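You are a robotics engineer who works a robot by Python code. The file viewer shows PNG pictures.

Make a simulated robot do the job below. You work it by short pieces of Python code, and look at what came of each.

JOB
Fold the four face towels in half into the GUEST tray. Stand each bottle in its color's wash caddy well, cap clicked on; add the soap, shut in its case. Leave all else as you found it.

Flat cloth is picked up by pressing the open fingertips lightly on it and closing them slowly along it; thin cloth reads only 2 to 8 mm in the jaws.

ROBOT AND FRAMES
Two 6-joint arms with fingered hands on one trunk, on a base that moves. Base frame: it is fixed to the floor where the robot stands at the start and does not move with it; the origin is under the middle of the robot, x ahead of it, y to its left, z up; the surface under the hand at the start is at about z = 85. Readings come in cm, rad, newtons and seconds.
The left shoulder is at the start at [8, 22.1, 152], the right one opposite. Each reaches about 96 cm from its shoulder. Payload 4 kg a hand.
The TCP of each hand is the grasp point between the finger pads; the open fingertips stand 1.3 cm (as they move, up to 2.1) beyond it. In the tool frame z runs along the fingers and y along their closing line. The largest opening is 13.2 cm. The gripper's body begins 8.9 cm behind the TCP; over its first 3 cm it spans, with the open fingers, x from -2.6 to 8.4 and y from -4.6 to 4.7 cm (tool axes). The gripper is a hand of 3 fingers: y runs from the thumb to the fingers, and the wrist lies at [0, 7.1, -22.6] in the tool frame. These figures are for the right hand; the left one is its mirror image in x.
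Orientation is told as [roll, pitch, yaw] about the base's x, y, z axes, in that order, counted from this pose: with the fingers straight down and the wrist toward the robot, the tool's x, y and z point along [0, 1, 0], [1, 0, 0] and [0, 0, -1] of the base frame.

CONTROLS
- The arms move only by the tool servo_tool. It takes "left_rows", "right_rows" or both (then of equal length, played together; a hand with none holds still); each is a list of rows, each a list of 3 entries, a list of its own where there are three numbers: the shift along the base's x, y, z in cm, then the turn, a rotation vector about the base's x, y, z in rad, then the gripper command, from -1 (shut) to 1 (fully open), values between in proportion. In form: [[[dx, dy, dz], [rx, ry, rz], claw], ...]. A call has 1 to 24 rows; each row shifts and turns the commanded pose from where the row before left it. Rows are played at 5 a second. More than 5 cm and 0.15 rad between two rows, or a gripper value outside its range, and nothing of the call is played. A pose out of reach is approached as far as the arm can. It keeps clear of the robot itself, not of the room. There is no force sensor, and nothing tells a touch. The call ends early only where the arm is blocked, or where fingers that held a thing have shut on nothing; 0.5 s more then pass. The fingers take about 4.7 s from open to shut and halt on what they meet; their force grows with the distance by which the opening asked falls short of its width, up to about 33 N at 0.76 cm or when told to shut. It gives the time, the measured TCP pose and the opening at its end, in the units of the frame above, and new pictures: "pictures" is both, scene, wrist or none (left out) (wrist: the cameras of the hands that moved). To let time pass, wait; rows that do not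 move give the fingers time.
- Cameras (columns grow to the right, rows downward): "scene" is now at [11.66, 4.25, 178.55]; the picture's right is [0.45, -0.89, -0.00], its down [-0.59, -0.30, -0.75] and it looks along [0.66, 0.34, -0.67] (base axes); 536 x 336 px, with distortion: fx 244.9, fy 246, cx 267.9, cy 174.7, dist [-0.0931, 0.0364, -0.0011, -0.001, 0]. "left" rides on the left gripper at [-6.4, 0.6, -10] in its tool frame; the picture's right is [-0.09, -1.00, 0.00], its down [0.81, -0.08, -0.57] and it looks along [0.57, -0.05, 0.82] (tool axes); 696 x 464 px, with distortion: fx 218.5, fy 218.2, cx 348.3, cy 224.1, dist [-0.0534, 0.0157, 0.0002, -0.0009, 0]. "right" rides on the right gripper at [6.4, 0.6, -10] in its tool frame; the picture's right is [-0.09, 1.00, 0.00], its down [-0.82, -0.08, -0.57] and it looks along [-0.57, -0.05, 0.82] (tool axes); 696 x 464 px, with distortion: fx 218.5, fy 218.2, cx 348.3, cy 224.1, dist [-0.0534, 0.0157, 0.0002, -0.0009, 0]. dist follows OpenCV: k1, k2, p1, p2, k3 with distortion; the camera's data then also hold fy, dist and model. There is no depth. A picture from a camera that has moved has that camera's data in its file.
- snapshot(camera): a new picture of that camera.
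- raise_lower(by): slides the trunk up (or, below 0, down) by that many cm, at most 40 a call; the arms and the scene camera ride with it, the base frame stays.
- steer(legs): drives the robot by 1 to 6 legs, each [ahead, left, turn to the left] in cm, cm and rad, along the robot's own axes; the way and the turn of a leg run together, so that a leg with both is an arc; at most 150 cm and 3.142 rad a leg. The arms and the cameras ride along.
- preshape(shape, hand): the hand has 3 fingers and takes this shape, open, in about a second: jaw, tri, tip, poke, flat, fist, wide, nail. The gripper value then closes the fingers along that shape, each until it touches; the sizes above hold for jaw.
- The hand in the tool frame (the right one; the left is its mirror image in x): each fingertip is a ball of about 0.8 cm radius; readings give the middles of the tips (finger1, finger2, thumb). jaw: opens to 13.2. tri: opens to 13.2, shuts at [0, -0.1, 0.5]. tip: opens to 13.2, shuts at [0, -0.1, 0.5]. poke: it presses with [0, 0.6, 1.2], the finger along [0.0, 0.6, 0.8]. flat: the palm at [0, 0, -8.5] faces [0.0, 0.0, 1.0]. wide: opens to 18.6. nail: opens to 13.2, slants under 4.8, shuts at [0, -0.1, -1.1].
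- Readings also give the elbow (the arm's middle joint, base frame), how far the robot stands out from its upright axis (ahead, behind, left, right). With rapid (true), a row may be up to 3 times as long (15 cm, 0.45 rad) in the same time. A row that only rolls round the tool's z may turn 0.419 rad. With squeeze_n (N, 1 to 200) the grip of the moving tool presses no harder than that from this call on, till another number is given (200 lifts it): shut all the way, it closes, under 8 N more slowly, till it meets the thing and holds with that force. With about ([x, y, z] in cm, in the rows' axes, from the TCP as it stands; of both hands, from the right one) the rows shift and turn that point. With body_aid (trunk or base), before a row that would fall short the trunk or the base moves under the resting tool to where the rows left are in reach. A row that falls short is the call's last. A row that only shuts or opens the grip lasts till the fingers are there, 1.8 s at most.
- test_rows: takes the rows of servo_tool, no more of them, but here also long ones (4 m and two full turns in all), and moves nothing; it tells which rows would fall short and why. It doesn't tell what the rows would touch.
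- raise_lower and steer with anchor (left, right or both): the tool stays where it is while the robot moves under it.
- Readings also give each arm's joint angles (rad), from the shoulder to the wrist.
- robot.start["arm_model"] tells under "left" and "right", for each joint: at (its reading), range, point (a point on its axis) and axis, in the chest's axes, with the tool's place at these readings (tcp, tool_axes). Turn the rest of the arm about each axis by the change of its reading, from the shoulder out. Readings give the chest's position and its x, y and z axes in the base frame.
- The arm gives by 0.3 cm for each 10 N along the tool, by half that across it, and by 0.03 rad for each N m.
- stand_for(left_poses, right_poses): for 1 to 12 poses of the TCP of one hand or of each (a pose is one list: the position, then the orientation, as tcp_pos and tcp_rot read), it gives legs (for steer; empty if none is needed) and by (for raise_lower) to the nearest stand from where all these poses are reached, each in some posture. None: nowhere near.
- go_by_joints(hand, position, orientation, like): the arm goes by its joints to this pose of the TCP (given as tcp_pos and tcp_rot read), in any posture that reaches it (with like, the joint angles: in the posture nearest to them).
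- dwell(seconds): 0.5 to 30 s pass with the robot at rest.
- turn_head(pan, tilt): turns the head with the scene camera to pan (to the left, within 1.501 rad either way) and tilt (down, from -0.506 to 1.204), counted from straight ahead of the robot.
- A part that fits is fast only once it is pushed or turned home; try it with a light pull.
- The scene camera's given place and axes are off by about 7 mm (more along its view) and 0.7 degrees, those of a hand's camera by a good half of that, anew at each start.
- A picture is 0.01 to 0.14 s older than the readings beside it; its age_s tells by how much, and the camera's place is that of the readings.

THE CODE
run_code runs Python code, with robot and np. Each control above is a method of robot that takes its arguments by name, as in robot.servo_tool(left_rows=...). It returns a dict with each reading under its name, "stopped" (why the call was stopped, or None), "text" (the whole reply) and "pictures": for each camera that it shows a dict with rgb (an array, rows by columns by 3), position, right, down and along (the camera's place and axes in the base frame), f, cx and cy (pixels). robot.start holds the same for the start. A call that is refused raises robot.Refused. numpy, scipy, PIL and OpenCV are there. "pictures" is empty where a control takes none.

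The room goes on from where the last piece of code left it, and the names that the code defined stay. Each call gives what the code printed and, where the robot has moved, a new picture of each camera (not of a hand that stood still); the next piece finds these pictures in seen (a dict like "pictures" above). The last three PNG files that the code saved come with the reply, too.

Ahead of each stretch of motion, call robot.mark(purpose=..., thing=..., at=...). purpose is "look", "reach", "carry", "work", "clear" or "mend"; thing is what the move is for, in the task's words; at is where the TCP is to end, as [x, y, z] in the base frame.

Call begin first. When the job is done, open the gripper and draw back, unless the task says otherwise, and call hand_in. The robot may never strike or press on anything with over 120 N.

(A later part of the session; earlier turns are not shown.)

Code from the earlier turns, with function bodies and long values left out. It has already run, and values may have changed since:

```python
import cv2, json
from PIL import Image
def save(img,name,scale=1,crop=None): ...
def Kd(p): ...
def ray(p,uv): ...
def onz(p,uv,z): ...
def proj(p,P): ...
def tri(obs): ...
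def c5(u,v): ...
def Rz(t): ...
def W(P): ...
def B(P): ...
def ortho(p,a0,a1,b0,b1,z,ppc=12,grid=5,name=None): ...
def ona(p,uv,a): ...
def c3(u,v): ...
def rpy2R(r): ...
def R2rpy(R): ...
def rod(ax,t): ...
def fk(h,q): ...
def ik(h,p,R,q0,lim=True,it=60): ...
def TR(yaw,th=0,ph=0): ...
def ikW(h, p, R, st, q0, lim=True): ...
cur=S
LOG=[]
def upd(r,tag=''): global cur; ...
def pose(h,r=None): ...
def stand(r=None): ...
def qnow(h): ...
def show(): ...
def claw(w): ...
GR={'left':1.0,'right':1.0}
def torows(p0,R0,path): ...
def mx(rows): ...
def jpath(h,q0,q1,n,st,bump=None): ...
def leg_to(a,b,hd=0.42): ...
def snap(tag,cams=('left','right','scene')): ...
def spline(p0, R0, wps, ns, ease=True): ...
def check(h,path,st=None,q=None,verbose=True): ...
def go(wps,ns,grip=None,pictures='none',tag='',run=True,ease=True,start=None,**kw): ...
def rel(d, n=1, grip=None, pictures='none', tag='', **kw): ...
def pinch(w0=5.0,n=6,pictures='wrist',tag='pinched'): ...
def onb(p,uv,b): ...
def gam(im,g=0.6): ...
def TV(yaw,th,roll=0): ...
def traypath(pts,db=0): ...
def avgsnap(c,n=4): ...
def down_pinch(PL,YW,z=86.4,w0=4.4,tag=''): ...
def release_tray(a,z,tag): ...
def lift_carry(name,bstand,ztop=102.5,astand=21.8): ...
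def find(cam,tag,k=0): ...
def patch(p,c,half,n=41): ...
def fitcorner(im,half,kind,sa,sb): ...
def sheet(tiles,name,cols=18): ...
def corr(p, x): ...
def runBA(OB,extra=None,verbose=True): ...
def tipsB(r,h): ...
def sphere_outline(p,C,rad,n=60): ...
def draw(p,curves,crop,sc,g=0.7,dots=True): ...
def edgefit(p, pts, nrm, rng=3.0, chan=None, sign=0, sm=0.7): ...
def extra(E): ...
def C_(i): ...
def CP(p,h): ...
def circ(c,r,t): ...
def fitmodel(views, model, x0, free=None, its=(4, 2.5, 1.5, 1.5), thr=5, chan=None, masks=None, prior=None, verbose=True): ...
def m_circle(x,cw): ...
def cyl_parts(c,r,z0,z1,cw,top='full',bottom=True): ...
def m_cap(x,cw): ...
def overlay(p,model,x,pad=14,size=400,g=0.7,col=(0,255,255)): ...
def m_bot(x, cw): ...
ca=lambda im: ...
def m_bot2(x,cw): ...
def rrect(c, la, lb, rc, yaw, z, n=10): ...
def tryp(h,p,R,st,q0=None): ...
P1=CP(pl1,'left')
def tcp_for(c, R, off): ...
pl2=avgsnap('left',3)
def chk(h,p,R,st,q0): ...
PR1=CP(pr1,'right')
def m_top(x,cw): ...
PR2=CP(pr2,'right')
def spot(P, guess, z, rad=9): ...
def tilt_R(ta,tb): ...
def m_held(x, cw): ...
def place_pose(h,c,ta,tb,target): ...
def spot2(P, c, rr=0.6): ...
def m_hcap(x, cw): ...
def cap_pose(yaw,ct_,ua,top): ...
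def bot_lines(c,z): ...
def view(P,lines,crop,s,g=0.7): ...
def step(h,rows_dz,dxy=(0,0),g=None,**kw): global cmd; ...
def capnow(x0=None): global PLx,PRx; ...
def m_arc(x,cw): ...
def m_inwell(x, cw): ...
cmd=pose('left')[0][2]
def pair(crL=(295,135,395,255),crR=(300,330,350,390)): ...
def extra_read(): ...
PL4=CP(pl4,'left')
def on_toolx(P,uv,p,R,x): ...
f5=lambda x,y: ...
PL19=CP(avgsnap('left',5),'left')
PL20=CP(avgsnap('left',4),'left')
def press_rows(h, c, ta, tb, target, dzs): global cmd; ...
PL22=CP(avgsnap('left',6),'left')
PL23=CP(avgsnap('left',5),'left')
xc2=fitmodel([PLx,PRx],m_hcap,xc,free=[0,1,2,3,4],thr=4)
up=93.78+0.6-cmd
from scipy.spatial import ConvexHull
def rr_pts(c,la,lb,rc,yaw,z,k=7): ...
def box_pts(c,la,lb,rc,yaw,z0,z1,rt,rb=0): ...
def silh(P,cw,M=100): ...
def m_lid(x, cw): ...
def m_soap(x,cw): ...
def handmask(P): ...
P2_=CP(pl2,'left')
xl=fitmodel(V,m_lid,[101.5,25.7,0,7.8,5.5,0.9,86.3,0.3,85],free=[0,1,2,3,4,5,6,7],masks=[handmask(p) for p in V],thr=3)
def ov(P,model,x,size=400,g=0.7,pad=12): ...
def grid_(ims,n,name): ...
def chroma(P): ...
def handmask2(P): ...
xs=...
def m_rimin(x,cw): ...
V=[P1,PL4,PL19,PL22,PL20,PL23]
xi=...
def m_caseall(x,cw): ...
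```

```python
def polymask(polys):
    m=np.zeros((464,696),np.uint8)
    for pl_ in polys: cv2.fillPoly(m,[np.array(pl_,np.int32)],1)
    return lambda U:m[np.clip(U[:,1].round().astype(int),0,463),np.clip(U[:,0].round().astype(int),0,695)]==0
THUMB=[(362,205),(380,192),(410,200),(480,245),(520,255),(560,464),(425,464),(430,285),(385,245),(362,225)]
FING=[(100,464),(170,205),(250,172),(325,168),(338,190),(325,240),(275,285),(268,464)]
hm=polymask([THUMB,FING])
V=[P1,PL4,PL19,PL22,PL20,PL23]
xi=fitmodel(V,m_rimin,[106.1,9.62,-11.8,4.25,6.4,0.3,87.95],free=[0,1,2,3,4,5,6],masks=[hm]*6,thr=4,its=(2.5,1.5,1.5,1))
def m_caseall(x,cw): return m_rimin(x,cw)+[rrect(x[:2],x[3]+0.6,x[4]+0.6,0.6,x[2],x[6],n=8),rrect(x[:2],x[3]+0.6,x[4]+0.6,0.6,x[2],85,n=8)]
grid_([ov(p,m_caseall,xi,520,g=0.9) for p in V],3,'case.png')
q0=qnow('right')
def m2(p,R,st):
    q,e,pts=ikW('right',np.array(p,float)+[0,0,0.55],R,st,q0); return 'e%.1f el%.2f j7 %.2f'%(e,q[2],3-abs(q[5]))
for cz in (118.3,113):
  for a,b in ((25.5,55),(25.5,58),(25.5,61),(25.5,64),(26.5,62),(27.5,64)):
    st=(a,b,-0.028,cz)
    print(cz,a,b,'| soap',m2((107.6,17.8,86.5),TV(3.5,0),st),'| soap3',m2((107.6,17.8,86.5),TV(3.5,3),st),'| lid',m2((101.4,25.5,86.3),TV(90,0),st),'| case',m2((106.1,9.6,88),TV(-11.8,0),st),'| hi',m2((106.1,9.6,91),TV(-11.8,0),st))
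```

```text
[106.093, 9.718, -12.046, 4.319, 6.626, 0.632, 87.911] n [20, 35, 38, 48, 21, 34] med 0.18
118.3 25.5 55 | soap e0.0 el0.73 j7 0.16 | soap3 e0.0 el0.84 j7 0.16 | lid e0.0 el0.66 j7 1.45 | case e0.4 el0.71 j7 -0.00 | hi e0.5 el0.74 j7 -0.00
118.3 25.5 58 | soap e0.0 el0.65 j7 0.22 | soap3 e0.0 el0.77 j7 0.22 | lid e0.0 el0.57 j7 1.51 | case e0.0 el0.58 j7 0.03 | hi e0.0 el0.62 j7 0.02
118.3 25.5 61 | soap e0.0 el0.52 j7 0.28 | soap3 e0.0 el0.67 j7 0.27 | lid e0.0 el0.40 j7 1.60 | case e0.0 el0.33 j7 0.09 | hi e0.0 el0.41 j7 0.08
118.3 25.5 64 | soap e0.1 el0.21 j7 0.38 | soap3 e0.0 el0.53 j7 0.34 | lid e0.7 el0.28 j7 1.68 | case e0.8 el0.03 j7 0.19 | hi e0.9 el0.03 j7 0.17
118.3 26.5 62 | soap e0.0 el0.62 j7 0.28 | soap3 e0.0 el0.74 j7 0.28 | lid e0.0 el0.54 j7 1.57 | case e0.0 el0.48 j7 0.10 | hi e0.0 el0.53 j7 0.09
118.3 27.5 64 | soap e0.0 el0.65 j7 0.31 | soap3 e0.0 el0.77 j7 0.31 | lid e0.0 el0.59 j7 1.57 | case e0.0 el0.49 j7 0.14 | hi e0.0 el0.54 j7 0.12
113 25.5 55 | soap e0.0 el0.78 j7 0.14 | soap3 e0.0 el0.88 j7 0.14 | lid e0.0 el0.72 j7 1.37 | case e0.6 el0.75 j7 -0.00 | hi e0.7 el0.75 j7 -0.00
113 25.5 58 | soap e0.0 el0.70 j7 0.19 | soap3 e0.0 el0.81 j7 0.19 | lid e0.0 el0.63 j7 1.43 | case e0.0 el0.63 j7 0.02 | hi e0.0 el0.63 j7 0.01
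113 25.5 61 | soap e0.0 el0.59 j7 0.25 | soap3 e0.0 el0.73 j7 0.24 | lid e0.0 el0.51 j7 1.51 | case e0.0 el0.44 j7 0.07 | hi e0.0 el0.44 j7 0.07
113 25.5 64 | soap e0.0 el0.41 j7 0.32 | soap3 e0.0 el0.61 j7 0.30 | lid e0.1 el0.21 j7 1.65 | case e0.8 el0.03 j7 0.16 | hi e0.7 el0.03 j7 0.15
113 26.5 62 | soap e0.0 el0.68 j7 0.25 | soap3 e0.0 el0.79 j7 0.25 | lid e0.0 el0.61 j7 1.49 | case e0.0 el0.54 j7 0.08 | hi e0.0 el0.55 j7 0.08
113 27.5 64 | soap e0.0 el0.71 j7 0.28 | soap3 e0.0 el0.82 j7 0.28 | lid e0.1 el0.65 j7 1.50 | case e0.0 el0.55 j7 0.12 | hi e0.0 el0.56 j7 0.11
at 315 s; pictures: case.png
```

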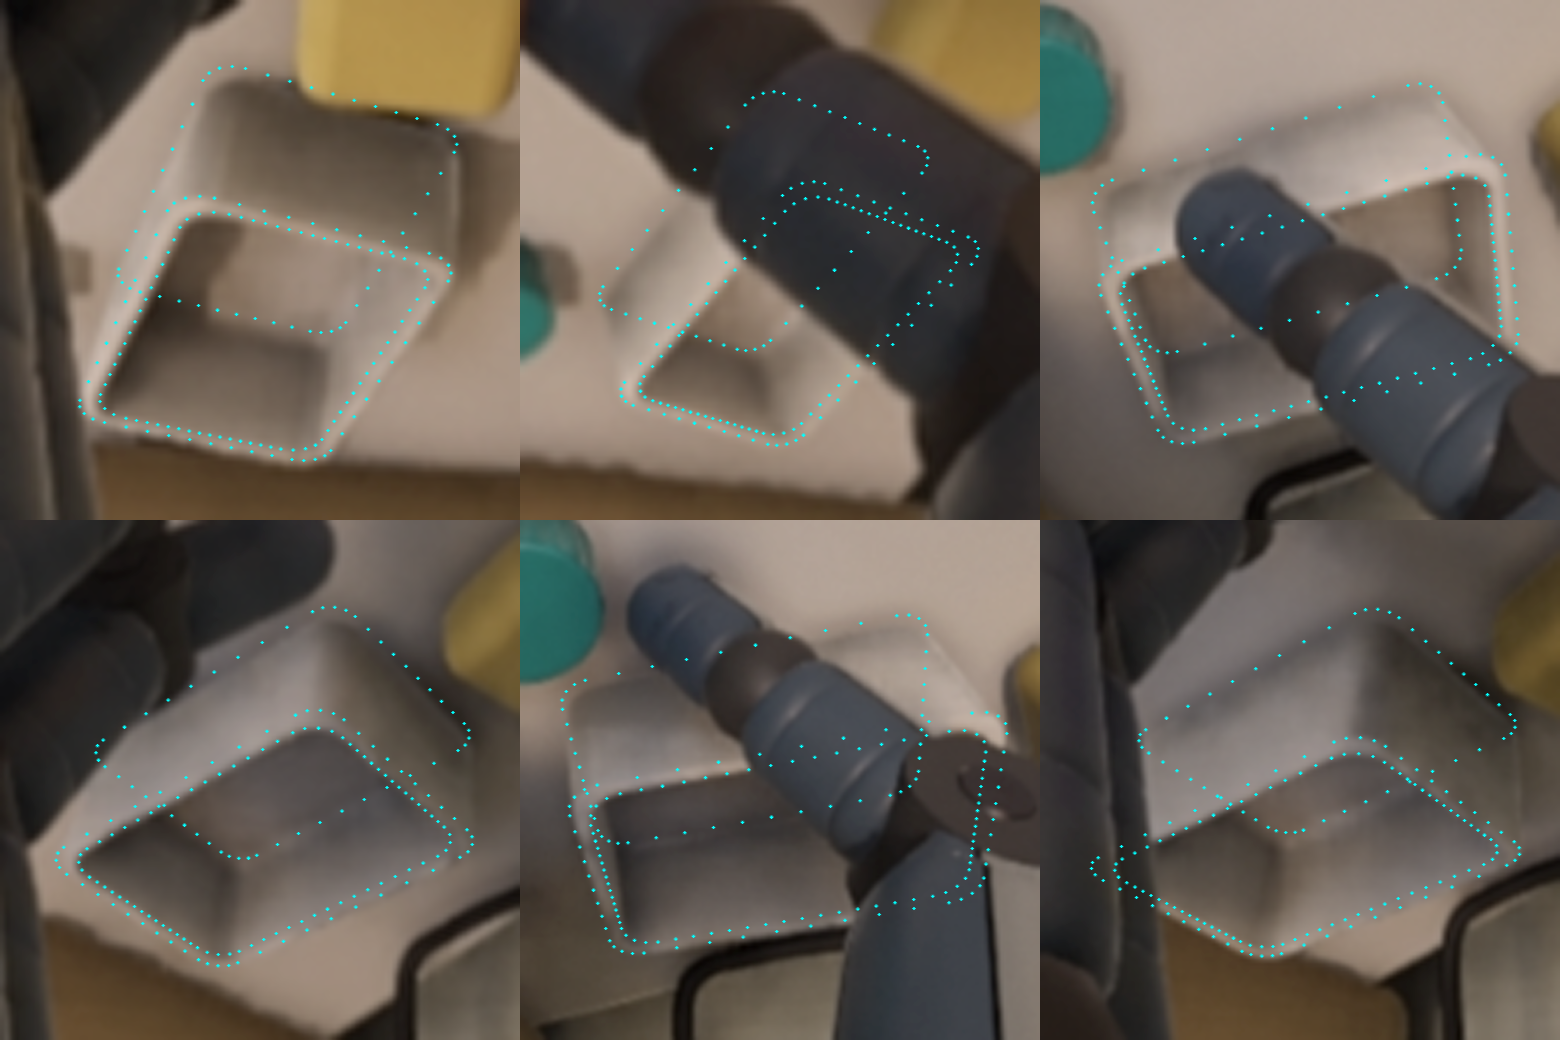

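```python
sc=[(i,l) for i,l in enumerate(LOG) if l['cam']=='scene']
out=[]
for i,l in sc[:14]:
    print(i,l['tag'],W(np.array(l['p']['position'])).round(0),W(np.array(l['p']['along'])).round(2))
p0_=robot.start['pictures']['scene']
def boxlines(a0,a1,b0,b1,z): 
    t=np.linspace(0,1,40)[:,None];c=np.array([[a0,b0,z],[a1,b0,z],[a1,b1,z],[a0,b1,z],[a0,b0,z]]);return np.vstack([c[i]+t*(c[i+1]-c[i]) for i in range(4)])
ims=[]
for P_ in [p0_]+[l['p'] for i,l in sc[:3]]:
    ims.append(draw(P_,[(proj(P_,B(boxlines(20,55,29,91,0))),(0,255,255)),(proj(P_,B(boxlines(20,55,29,91,30))),(255,0,255))],np.array((0,0,536,336)),1.6,0.8))
grid_(ims,2,'o.png')
```

```text
0 start [ 12.  -1. 179.] [ 0.74  0.04 -0.67]
3 ready [ 12.  -1. 179.] [ 0.75  0.04 -0.67]
6 stand1 [ 34.   9. 179.] [ 0.67  0.32 -0.67]
7 stand1b [ 34.   3. 177.] [ 0.63 -0.18 -0.75]
12 low [ 34.   3. 154.] [ 0.63 -0.18 -0.75]
17 lifted [ 34.   3. 154.] [ 0.63 -0.18 -0.75]
20 back [ 34.   3. 154.] [ 0.63 -0.18 -0.75]
25 rim [ 34.   3. 150.] [ 0.63 -0.18 -0.75]
28 laid2 [ 34.   3. 150.] [ 0.63 -0.18 -0.75]
31 out [ 34.   3. 150.] [ 0.63 -0.18 -0.75]
34 stand2 [ 34.  -4. 150.] [ 0.63 -0.18 -0.75]
39 lift2 [ 34.  -4. 150.] [ 0.63 -0.18 -0.75]
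44 lift3 [ 34.  -4. 150.] [ 0.63 -0.18 -0.75]
47 lift4 [ 34.  -4. 150.] [ 0.63 -0.18 -0.75]
at 315 s; pictures: o.png
```

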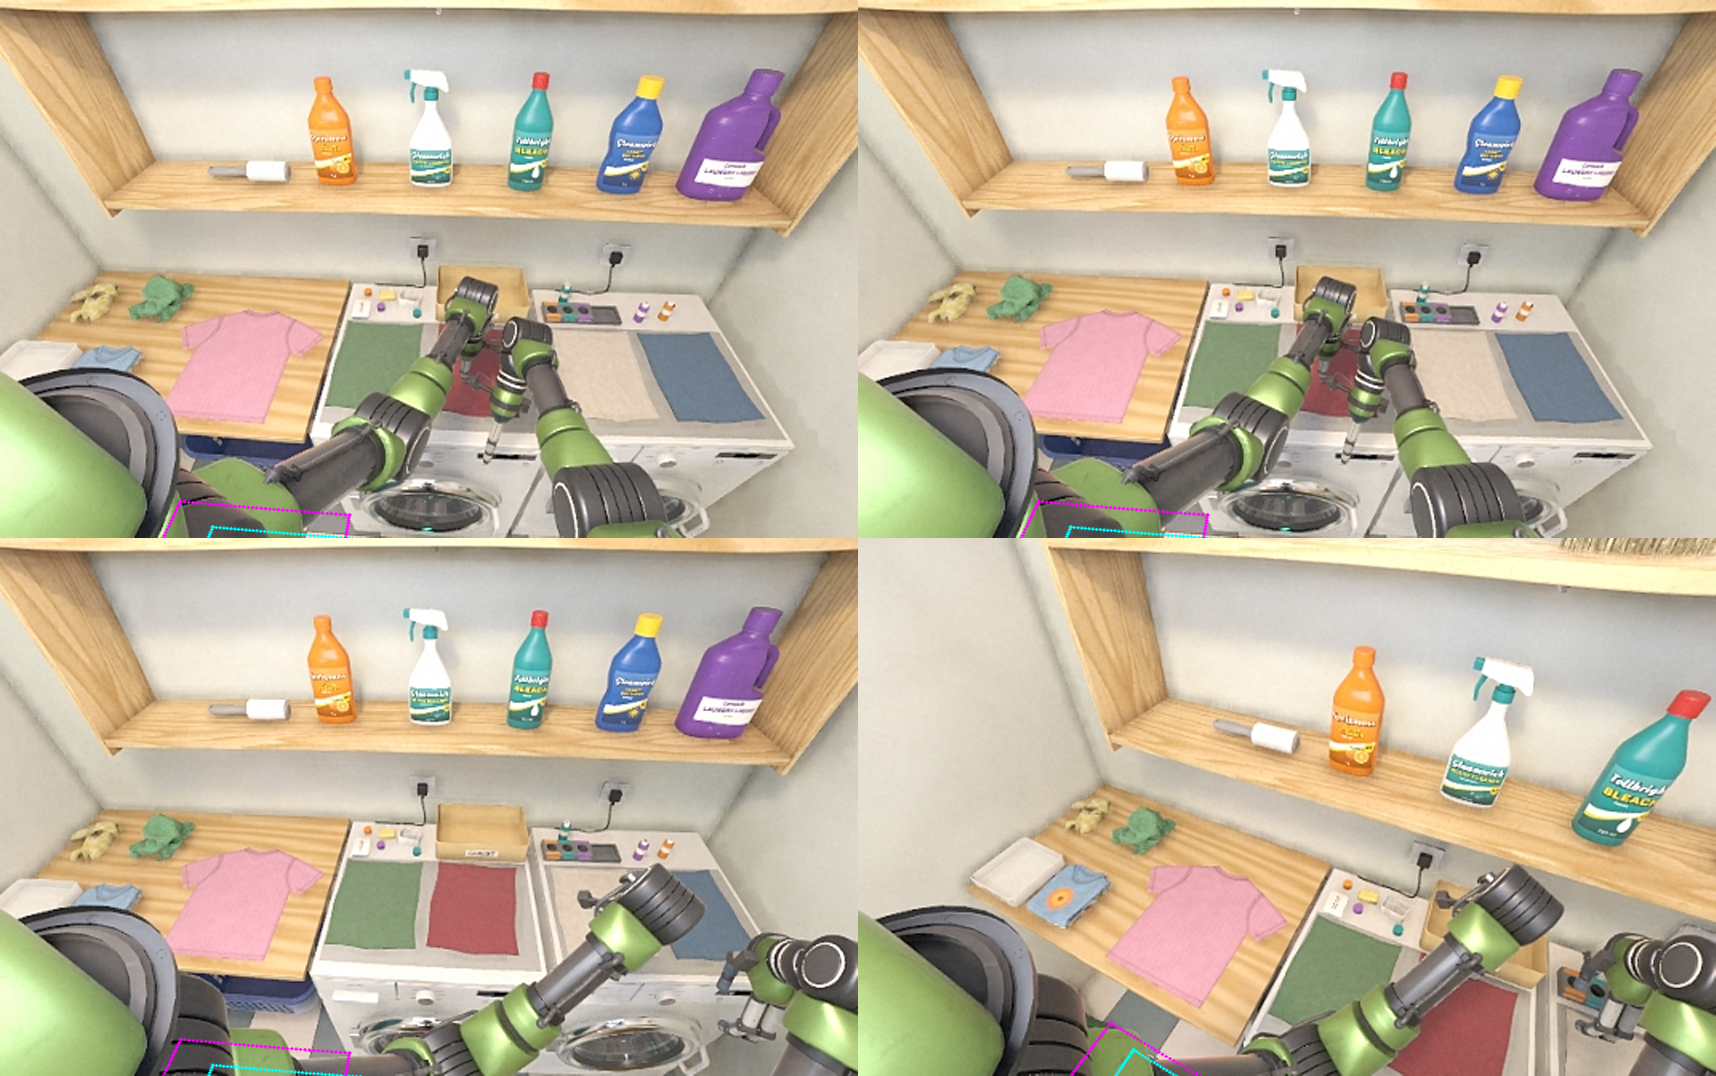

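```python
step('left',[-0.34,-0.25],dxy=(0.02,0.0))
robot.mark(purpose='clear',thing='purple cap',at=B([91,-19,97.5]).tolist())
r=upd(robot.servo_tool(left_rows=[[[0,0,0],[0,0,0],claw(3.5)]],pictures='none'),'release purple cap');GR['left']=claw(3.5)
PR25=CP(avgsnap('right',8),'right')
p_,R_=pose('left'); pr_,Rr_=pose('right')
r=go({'left':[(p_+[-0.1,0.2,2.9],TV(-13,-1)),((98.5,-37,97.3),TV(-4,3)),((93,-19,97.5),TV(9,8))],
      'right':[(pr_+[-0.5,0,0.2],TV(9,0.5)),((97.5,-62,96.8),TV(9,3)),((94,-62,97),TV(9,5))]},[2,4,6],grip={'right':claw(5.0)},pictures='both',tag='parked')
show()
PR26=CP(avgsnap('right',8),'right')
save(gam(PR26['rgb'],0.7),'r.png',6,(200,230,400,410))
```

```text
cmd 93.79 tcp [102.33 -46.44  93.79] lag 0.00 z [-0.04  0.01 -1.  ] w 2.23 [[-1.21, 1.93, 0.38], [1.24, 1.89, 0.57], [0.03, -1.48, 0.23]]
left ik err 0.01 margins [1.43 0.82 0.44 2.63 0.3  0.04] shelf-wrist 7.4 forearm-counter 8.6 max dq 0.21
right ik err 0.01 margins [1.78 1.18 0.92 2.67 0.32 0.03] shelf-wrist 8.1 forearm-counter 10.3 max dq 0.05
t 320.5 stand [ 23.35 -34.91  -0.03 118.29]
left [ 92.88 -18.97  97.53] z [ 0.14  0.02 -0.99] y [-0.98 -0.15 -0.14] w 3.53 q [-0.11  0.75  1.78 -0.22 -1.71 -2.97] tips [[-1.16, 2.49, 0.5], [1.22, 2.5, 0.52], [-0.04, -2.63, 0.34]]
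right [ 93.97 -61.89  97.04] z [ 0.08  0.01 -1.  ] y [-0.98 -0.15 -0.08] w 4.91 q [ 0.08  0.81  1.64  0.18 -1.69  2.98] tips [[1.2, 3.13, 0.49], [-1.16, 3.32, 0.53], [0.04, -3.41, 0.42]]
at 321 s; pictures: scene, right, left, r.png
```

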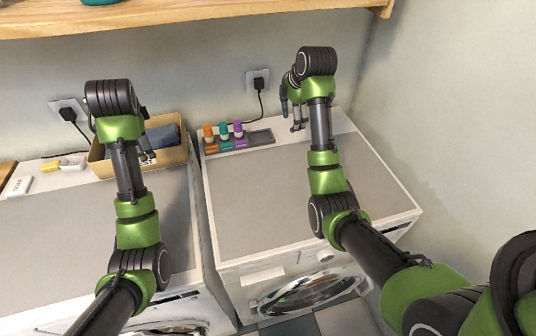

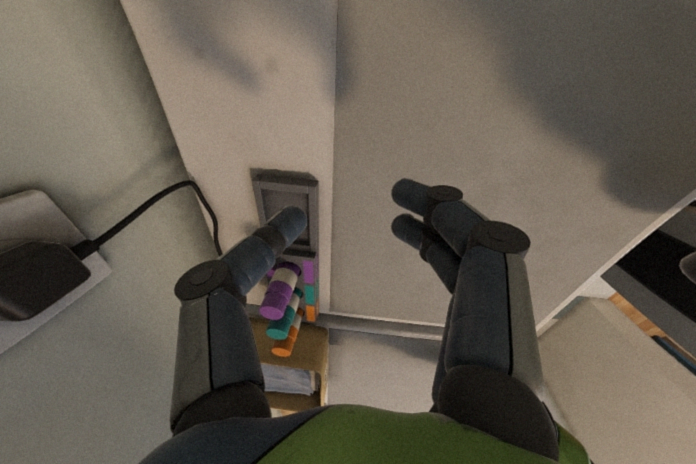

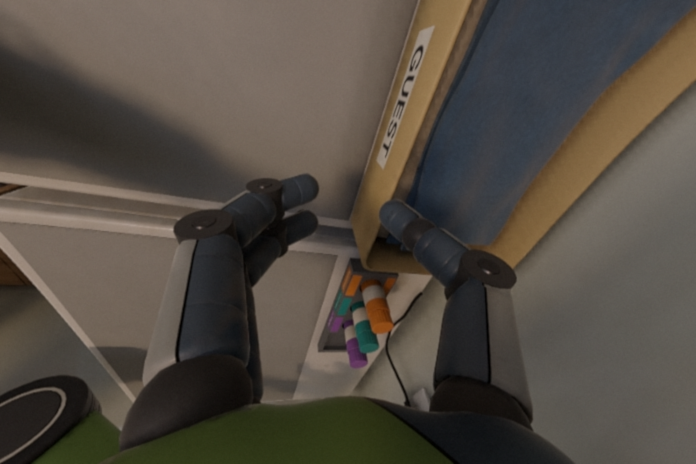

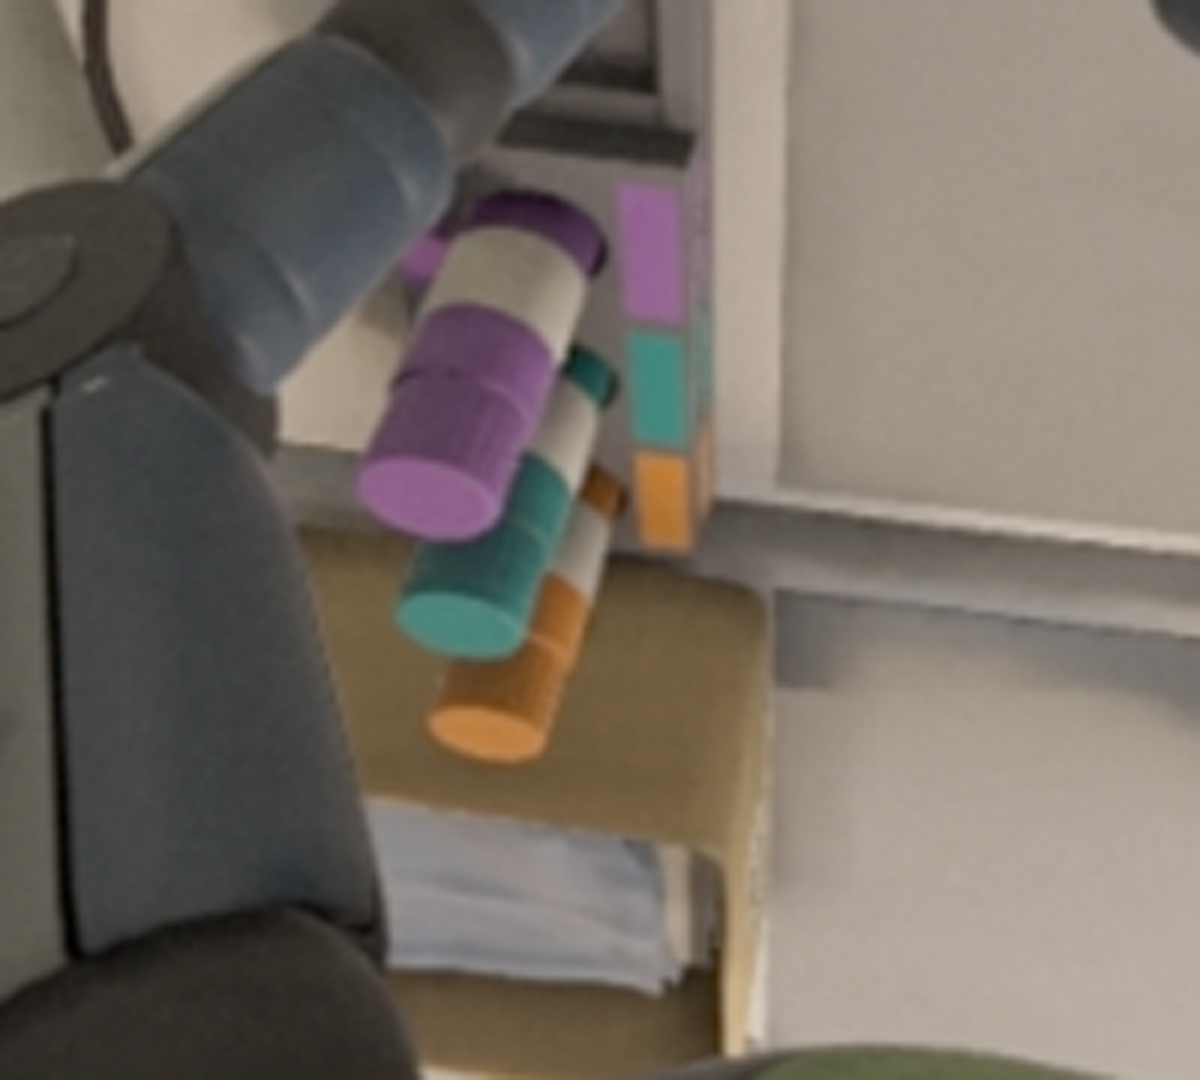

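```python
t=tri([(P1,np.array([480,94.])),(PL4,np.array([592,99.])),(PL22,np.array([575,173.]))]); print(W(np.array(t[0])),t[1])
print('elbows',W(np.array(cur['left_elbow'])),W(np.array(cur['right_elbow'])))
Ps=LOG[3]['p']; Pt=LOG[6]['p']
z=W(np.array(t[0]))[2]
print('front right corner',W(onz(Ps,(306/1.6,(980-538)/1.6),z)),W(onz(Pt,((1243-858)/1.6,(1040-538)/1.6),z)))
```

```text
[116.19  32.4   84.99] [array([-0.5, -0.2]), array([ 2. , -0.1]), array([-1.4, -0.5])]
elbows [ 59.9  -17.27  93.4 ] [ 60.23 -60.54  95.2 ]
front right corner [[54.96 31.67 84.99]] [[57.59 31.01 84.99]]
at 321 s; pictures: none, as the robot has not moved
```

```python
f=lambda x,y:((x-858)/1.6,(y-538)/1.6)
for n,uv in (('blue near right',f(1066,926)),('blue far right',f(1110,880)),('pink left front',f(1108,973)),('pink right front',f(1198,1009)),('green heap',f(1150,850))): print(n,W(onz(Pt,uv,85.5)))
st=stand()
for p,R in (((92,-19,102),TV(9,16)),((90,-19,104),TV(9,22)),((94,-20,103),TV(8,22))):
    q,e,pts=ikW('left',np.array(p)+[0,0,0.55],R,st,qnow('left')); print(p,chk('left',p,R,st,qnow('left')),pts[2].round(1),pts[4].round(1))
```

```text
blue near right [[61.39 90.09 85.5 ]]
blue far right [[79.46 90.56 85.5 ]]
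pink left front [[56.26 69.44 85.5 ]]
pink right front [[58.89 43.82 85.5 ]]
green heap [[94.95 87.52 85.5 ]]
(92, -19, 102) e0.00 elbow 1.91 j7m 0.01 j6m 0.30 sh 13.9 fc 8.7 [ 60.3 -17.7  93.7] [ 79.1 -21.  122.3]
(90, -19, 104) e0.19 elbow 2.04 j7m 0.00 j6m 0.31 sh 17.5 fc 7.5 [ 59.2 -18.2  92.5] [ 75.2 -21.3 122.8]
(94, -20, 103) e0.01 elbow 1.90 j7m 0.02 j6m 0.42 sh 14.1 fc 8.4 [ 60.  -18.3  93.4] [ 79.1 -22.1 121.8]
at 321 s; pictures: none, as the robot has not moved
```

```python
robot.mark(purpose='reach',thing='soap',at=B([107.6,17.8,86.55]).tolist())
hd=cur['robot x, y, heading'][2]
l1=np.array(leg_to(21.6,-20,hd)); l2=np.array(leg_to(21.7,48,hd))-l1
r=upd(robot.steer(legs=[l1.tolist(),l2.tolist()]),'drive C1'); print(stand())
if not r['stopped']:
    r=upd(robot.steer(legs=[leg_to(26.2,60.3,cur['robot x, y, heading'][2])]),'drive C2')
show()
PR27=CP(avgsnap('right',8),'right')
save(gam(PR27['rgb'],0.7),'r.png',1.6)
```

```text
(np.float64(21.5412181311244), np.float64(47.16408932044928), -0.022999999999999965, 118.29)
t 327.5 stand [ 26.45  60.48  -0.03 118.29]
left [96.08 76.63 97.49] z [ 0.14  0.02 -0.99] y [-0.98 -0.15 -0.14] w 3.53 q [-0.11  0.75  1.78 -0.22 -1.71 -2.97] tips [[-1.16, 2.49, 0.5], [1.22, 2.5, 0.52], [-0.04, -2.63, 0.34]]
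right [97.21 33.78 97.07] z [ 0.08  0.01 -1.  ] y [-0.98 -0.15 -0.08] w 4.91 q [ 0.08  0.81  1.64  0.18 -1.69  2.98] tips [[1.2, 3.13, 0.49], [-1.16, 3.32, 0.53], [0.04, -3.41, 0.42]]
at 327 s; pictures: scene, right, left, r.png
```

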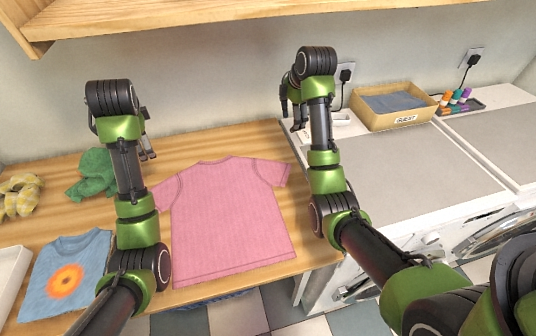

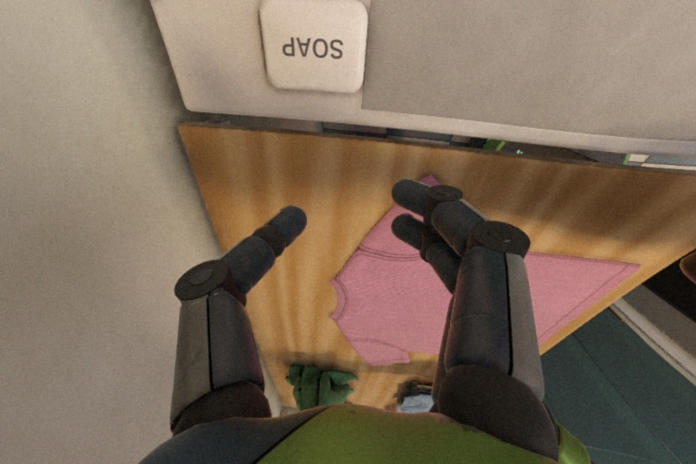

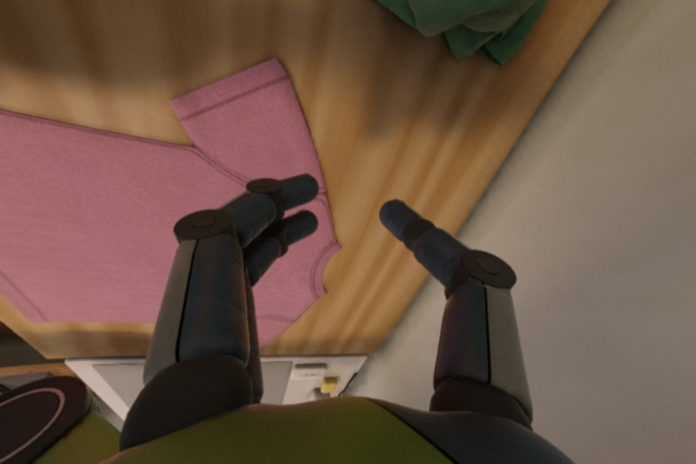

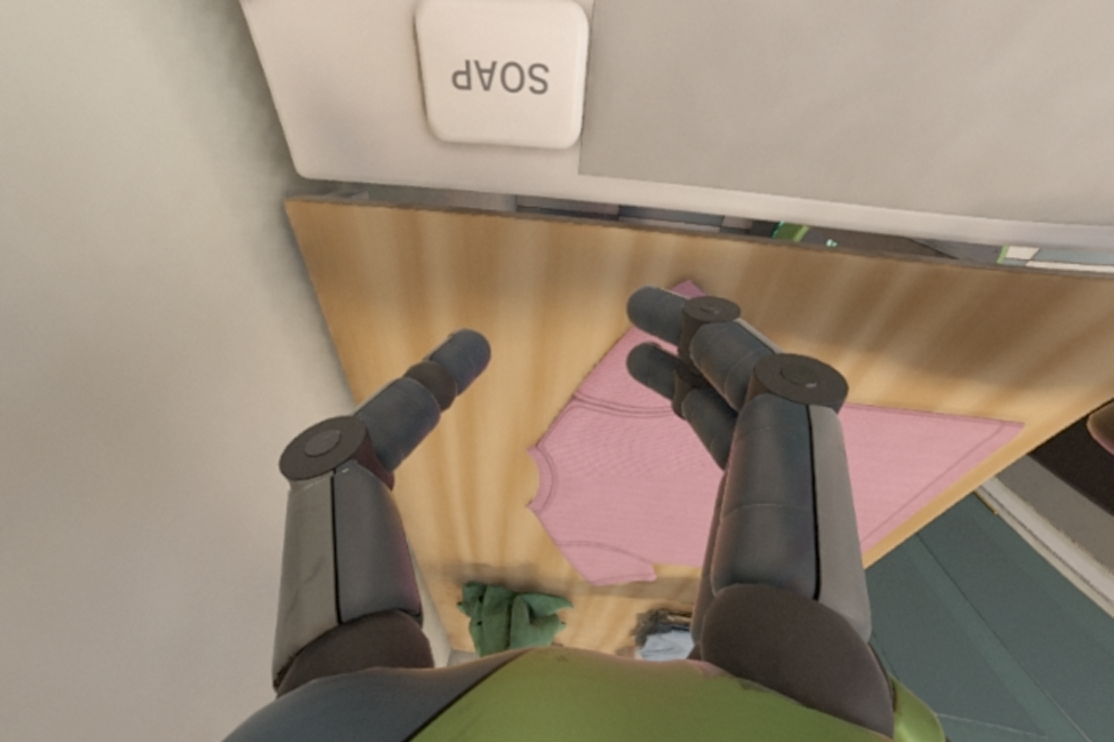

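```python
save(gam(PR1['rgb'],0.6),'a.png',6,(120,140,300,260))
save(gam(PR2['rgb'],0.6),'b.png',4,(20,220,280,450))
save(gam(PR26['rgb'],0.6),'c.png',4,(0,160,240,340))
```

```text
at 327 s; pictures: a.png, b.png, c.png
```

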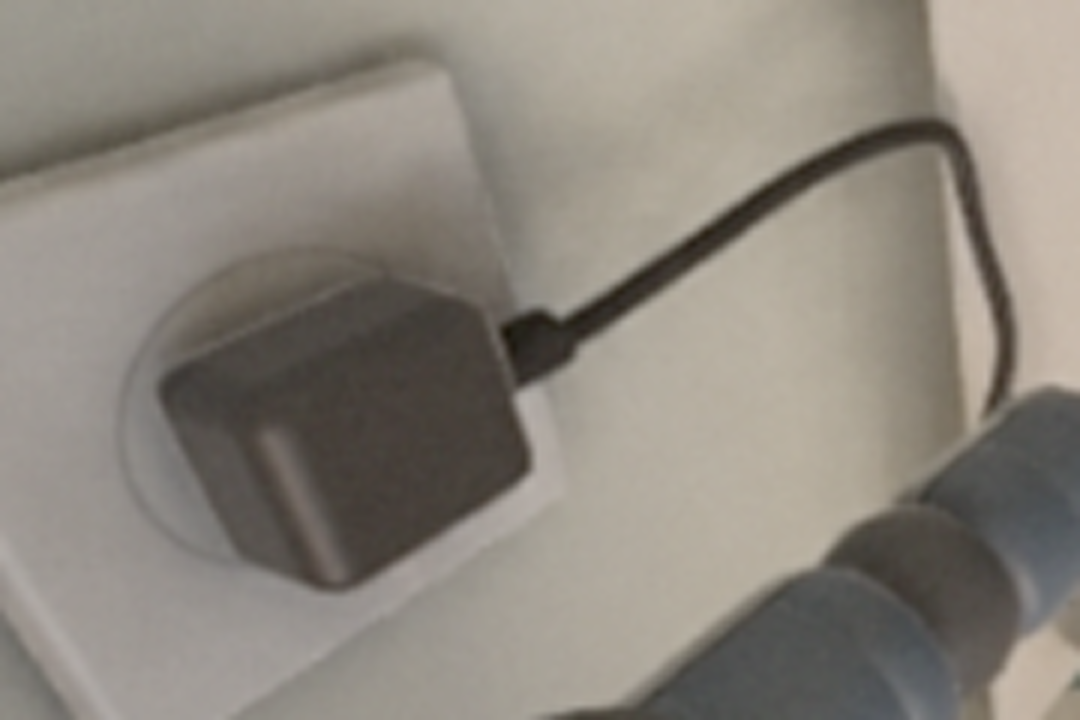

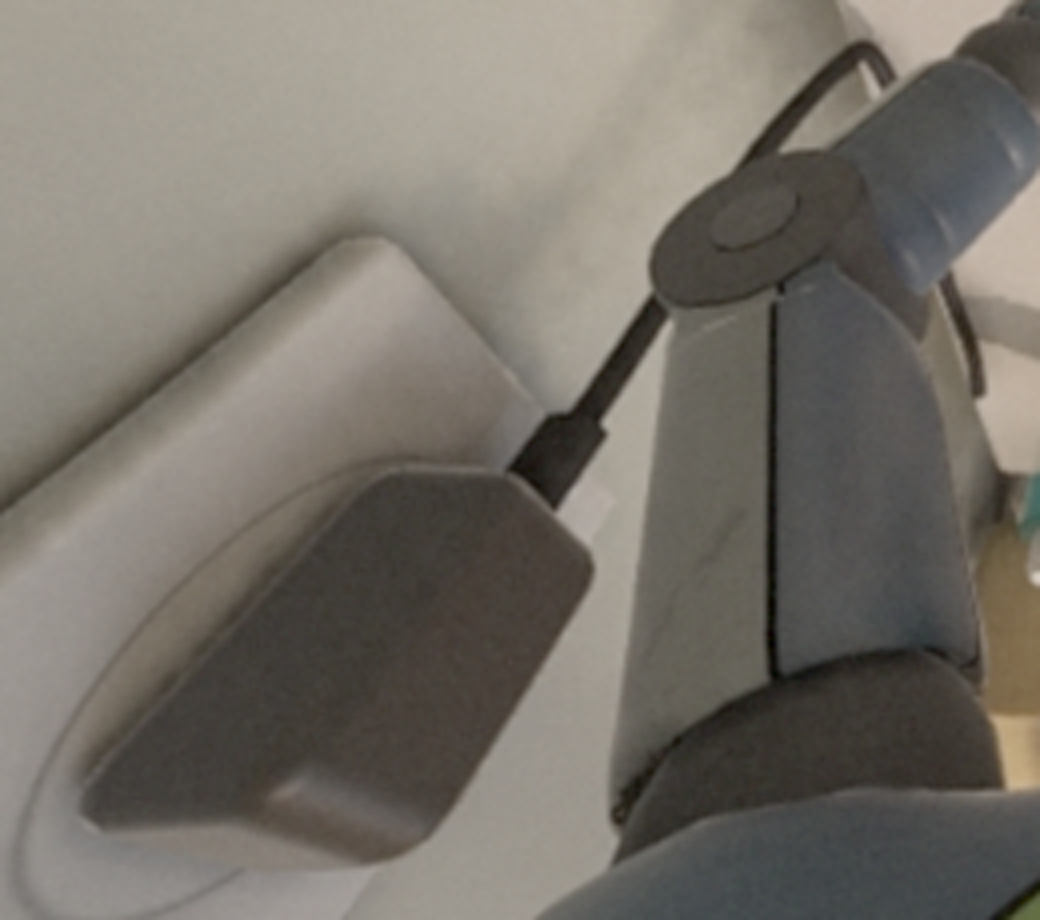

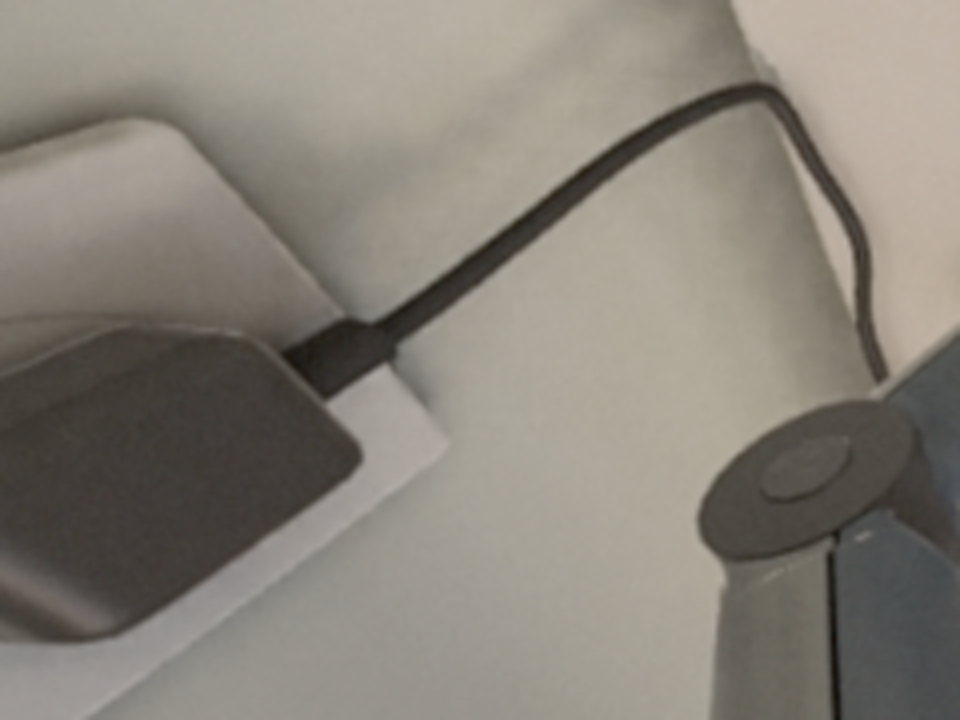

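```python
fa=lambda x,y:np.array([120+x/6,140+y/6]); fb=lambda x,y:np.array([20+x/4,220+y/4]); fc=lambda x,y:np.array([x/4,160+y/4])
for n,o in (('bottom left corner',[(PR1,fa(528,465)),(PR2,fb(590,570)),(PR26,fc(358,460))]),('top left',[(PR1,fa(335,585)),(PR2,fb(410,850)),(PR26,fc(100,635))]),('sleeve end',[(PR1,fa(568,335)),(PR2,fb(588,422)),(PR26,fc(382,338))])):
    t=tri(o); print(n,W(np.array(t[0])),np.round(t[1],1).tolist())
R=TV(3.5,0); ps=tcp_for([107.61,17.81,86.1],R,[0,0.04,0.5]); print(ps)
r=go({'right':[((102.5,25,95.3),TV(6,2)),(ps+[0,0,4.3],R)]},[4,5],grip={'right':claw(4.8)},pictures='both',tag='over soap')
show()
PR28=CP(avgsnap('right',8),'right')
xs2=fitmodel([chroma(PR28)],m_soap,xs,free=[0,1,2],masks=None,thr=6,its=(5,3,2,1.5))
save(gam(PR28['rgb'],0.7),'r.png',3,(200,0,500,300))
```

```text
bottom left corner [113.02 -55.42  98.27] [[-0.3, 0.1], [0.6, -0.4], [-0.2, -0.0]]
top left [113.06 -55.44 101.72] [[-0.2, -0.0], [1.3, -1.2], [-1.0, 0.6]]
sleeve end [113.66 -56.77  96.39] [[-0.7, 0.1], [0.9, -0.2], [0.3, -0.4]]
[107.65  17.81  86.6 ]
right ik err 0.00 margins [1.59 1.   0.68 2.62 0.33 0.04] shelf-wrist 8.5 forearm-counter 10.9 max dq 0.14
t 329.7 stand [ 26.45  60.48  -0.03 118.29]
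left [96.09 76.6  97.46] z [ 0.14  0.02 -0.99] y [-0.98 -0.15 -0.14] w 3.53 q [-0.11  0.74  1.78 -0.22 -1.71 -2.97] tips [[-1.16, 2.49, 0.5], [1.22, 2.5, 0.52], [-0.04, -2.63, 0.34]]
right [107.68  17.81  90.9 ] z [ 0. -0. -1.] y [-1.   -0.06  0.  ] w 4.87 q [ 0.27  1.15  0.74  0.24 -1.24  2.77] tips [[1.2, 3.13, 0.49], [-1.16, 3.22, 0.53], [0.04, -3.41, 0.42]]
[107.707, 17.779, 2.789, 3.629, 5.716, 0.704, 87.085, 0.689, 85.0] n [96] med 0.11
at 330 s; pictures: scene, right, r.png
```

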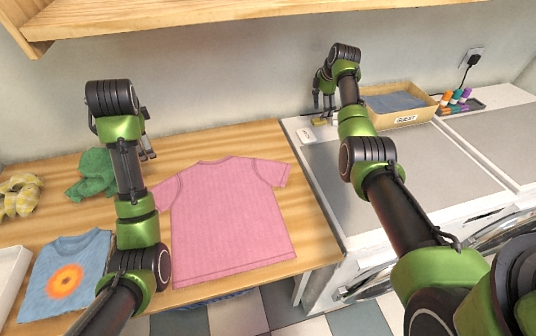

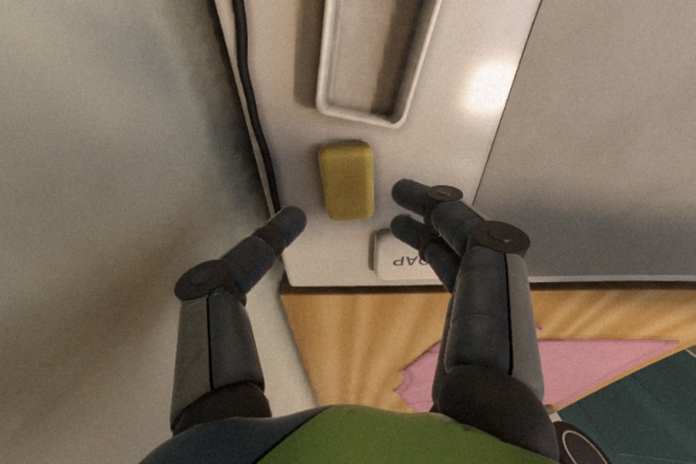

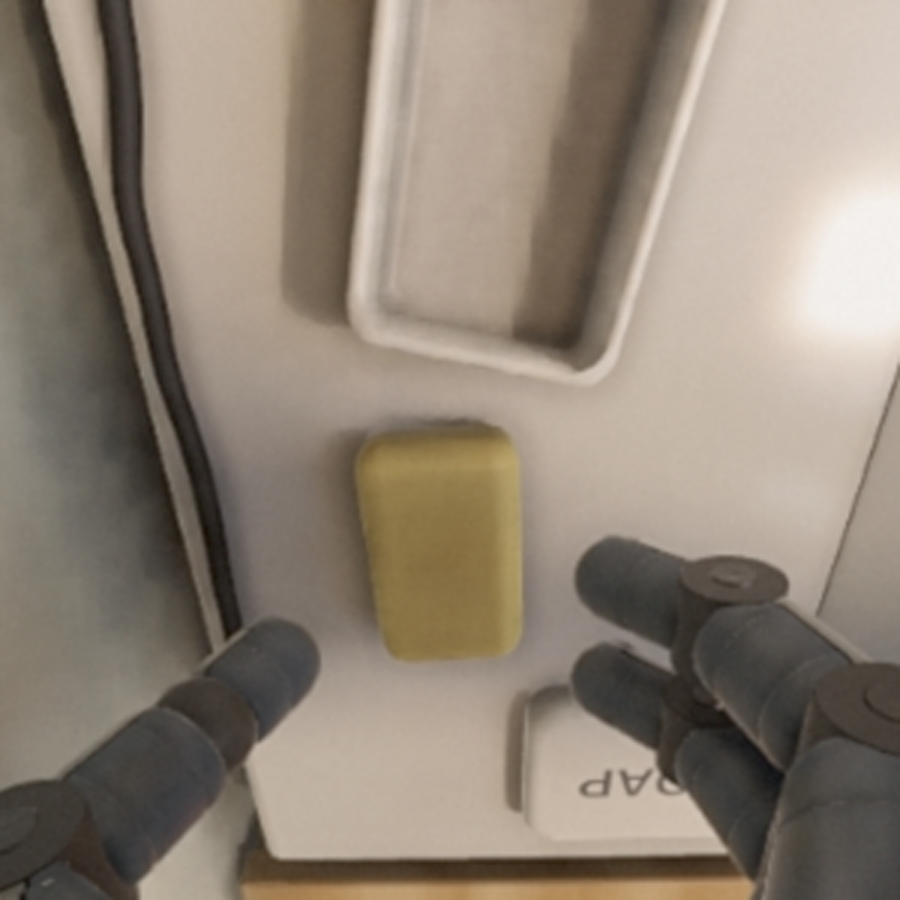

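```python
def m_rims(x,cw): # a,b,yaw,la_in,lb_in,rc_in,z,wall
    return [rrect(x[:2],x[3],x[4],x[5],x[2],x[6],n=14),rrect(x[:2],x[3]+2*x[7],x[4]+2*x[7],x[5]+x[7],x[2],x[6]-0.05,n=14)]
im=gam(ortho(PR28,101,112,4,16,87.92,ppc=70,grid=1),0.8)
def drawW(im,P,a1,b1,ppc,col):
    for p in P: cv2.circle(im,(int(round((b1-p[1])*ppc)),int(round((a1-p[0])*ppc))),1,col,-1)
xr=fitmodel([PR28,PL19,PL22,P1],m_rims,[106.1,9.66,-12,4.3,6.5,0.4,87.92,0.3],free=[0,1,2,3,4,5,6,7],masks=[None,hm,hm,hm],thr=4,its=(2,1.5,1,1))
for l in m_rims(xr,None): drawW(im,l,112,16,70,(255,0,0))
Image.fromarray(im).save('or.png')
grid_([ov(p,m_rims,xr,600,g=0.9) for p in (PL19,PL22,P1)],3,'case.png')
```

```text
[106.135, 9.704, -12.255, 4.435, 6.624, 0.492, 87.935, 0.259] n [76, 75, 62, 46] med 0.21
at 330 s; pictures: or.png, case.png
```

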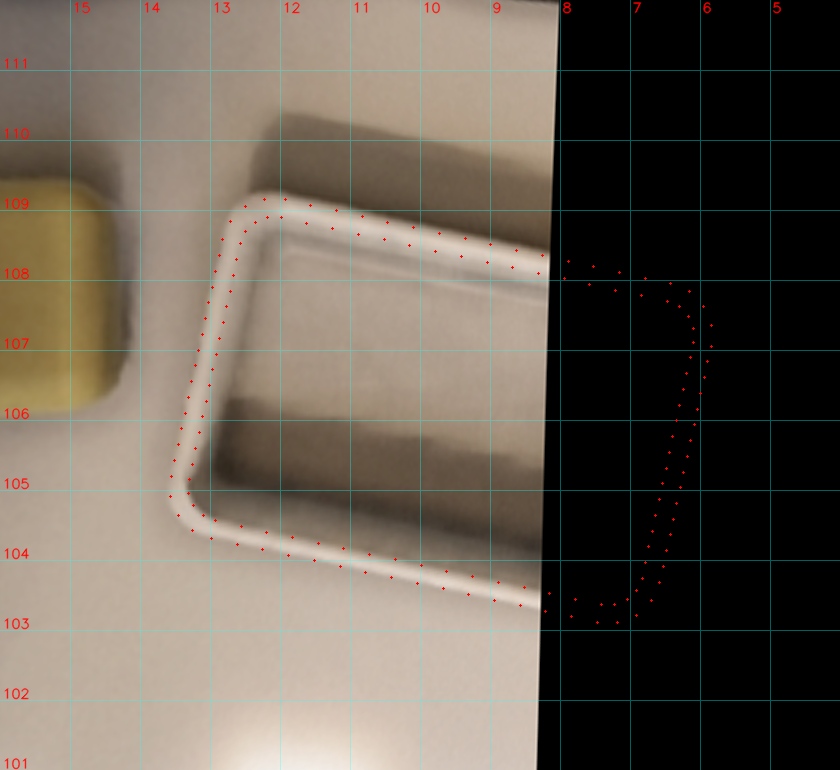

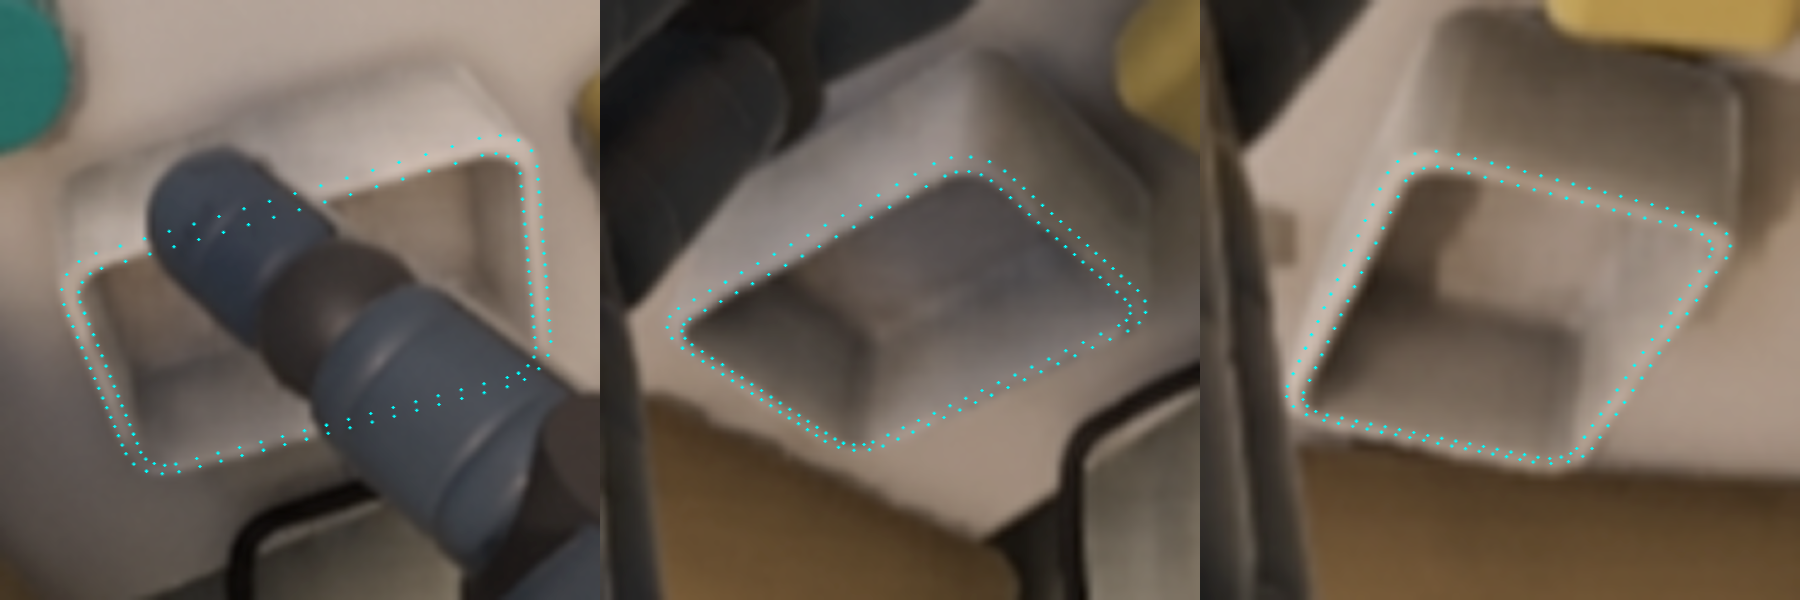

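```python
CASE=np.array([106.17,9.70,-12.2])
R=TV(3.2,0); ps=tcp_for([107.68,17.79,86.33],R,[0,0.04,0.5])
r=go({'right':[(ps,R)]},[5],grip={'right':[claw(4.8)]*3+[claw(4.4)]*2},tag='at soap')
P=CP(avgsnap('right',4),'right')
x=fitmodel([chroma(P)],m_soap,xs2,free=[0,1,2],thr=6,its=(4,3,2,1.5))
p_,R_=pose('right'); off=R_.T@(np.r_[x[:2],86.33]-p_); print(p_,off,cur['right_gripper_width'])
if abs(off[0])<0.35 and abs(off[1])<0.3:
    r=upd(robot.servo_tool(right_rows=[[[0,0,0],[0,0,0],-1]],squeeze_n=6,pictures='none'),'grip soap');GR['right']=-1
    print('w',cur['right_gripper_width'],cur['right_fingertips'])
    if 3.1<cur['right_gripper_width']<3.9:
        p_,R_=pose('right')
        R=TV(CASE[2],0); pk=tcp_for([*CASE[:2],88.5+1.33],R,[off[0],0.04,0.5])
        robot.mark(purpose='carry',thing='soap',at=B(pk-[0,0,1.0]).tolist())
        r=go({'right':[(p_+[-0.1,-0.3,3.0],TV(2.5,0)),((106.8,13.8,90.8),TV(-5,0)),(pk,R)]},[3,2,3],pictures='wrist',tag='soap over case')
show()
PR29=CP(avgsnap('right',8),'right')
save(gam(PR29['rgb'],0.7),'r.png',4,(240,90,470,320))
```

```text
right ik err 0.01 margins [1.59 1.   0.63 2.61 0.79 0.23] shelf-wrist 13.9 forearm-counter 20.9 max dq 0.02
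[107.706, 17.741, 2.594, 3.629, 5.716, 0.704, 87.085, 0.689, 85.0] n [87] med 0.21
[107.77  17.81  86.83] [0.07 0.07 0.5 ] 4.41
w 3.34 [[1.19, 2.49, 0.48], [-1.17, 2.43, 0.62], [-0.06, -2.65, 0.43]]
right ik err 0.01 margins [1.5  0.95 0.57 2.61 0.8  0.06] shelf-wrist 13.6 forearm-counter 21.0 max dq 0.05
t 335.0 stand [ 26.45  60.48  -0.03 118.29]
left [96.1  76.59 97.47] z [ 0.14  0.02 -0.99] y [-0.98 -0.15 -0.14] w 3.53 q [-0.11  0.74  1.78 -0.22 -1.71 -2.97] tips [[-1.16, 2.49, 0.5], [1.22, 2.5, 0.52], [-0.04, -2.63, 0.34]]
right [106.26   9.74  90.33] z [ 0.01  0.   -1.  ] y [-0.98  0.21 -0.01] w 3.34 q [ 0.36  1.19  0.65  0.13 -1.14  2.95] tips [[1.19, 2.49, 0.48], [-1.17, 2.43, 0.62], [-0.06, -2.65, 0.43]]
at 335 s; pictures: scene, right, r.png
```

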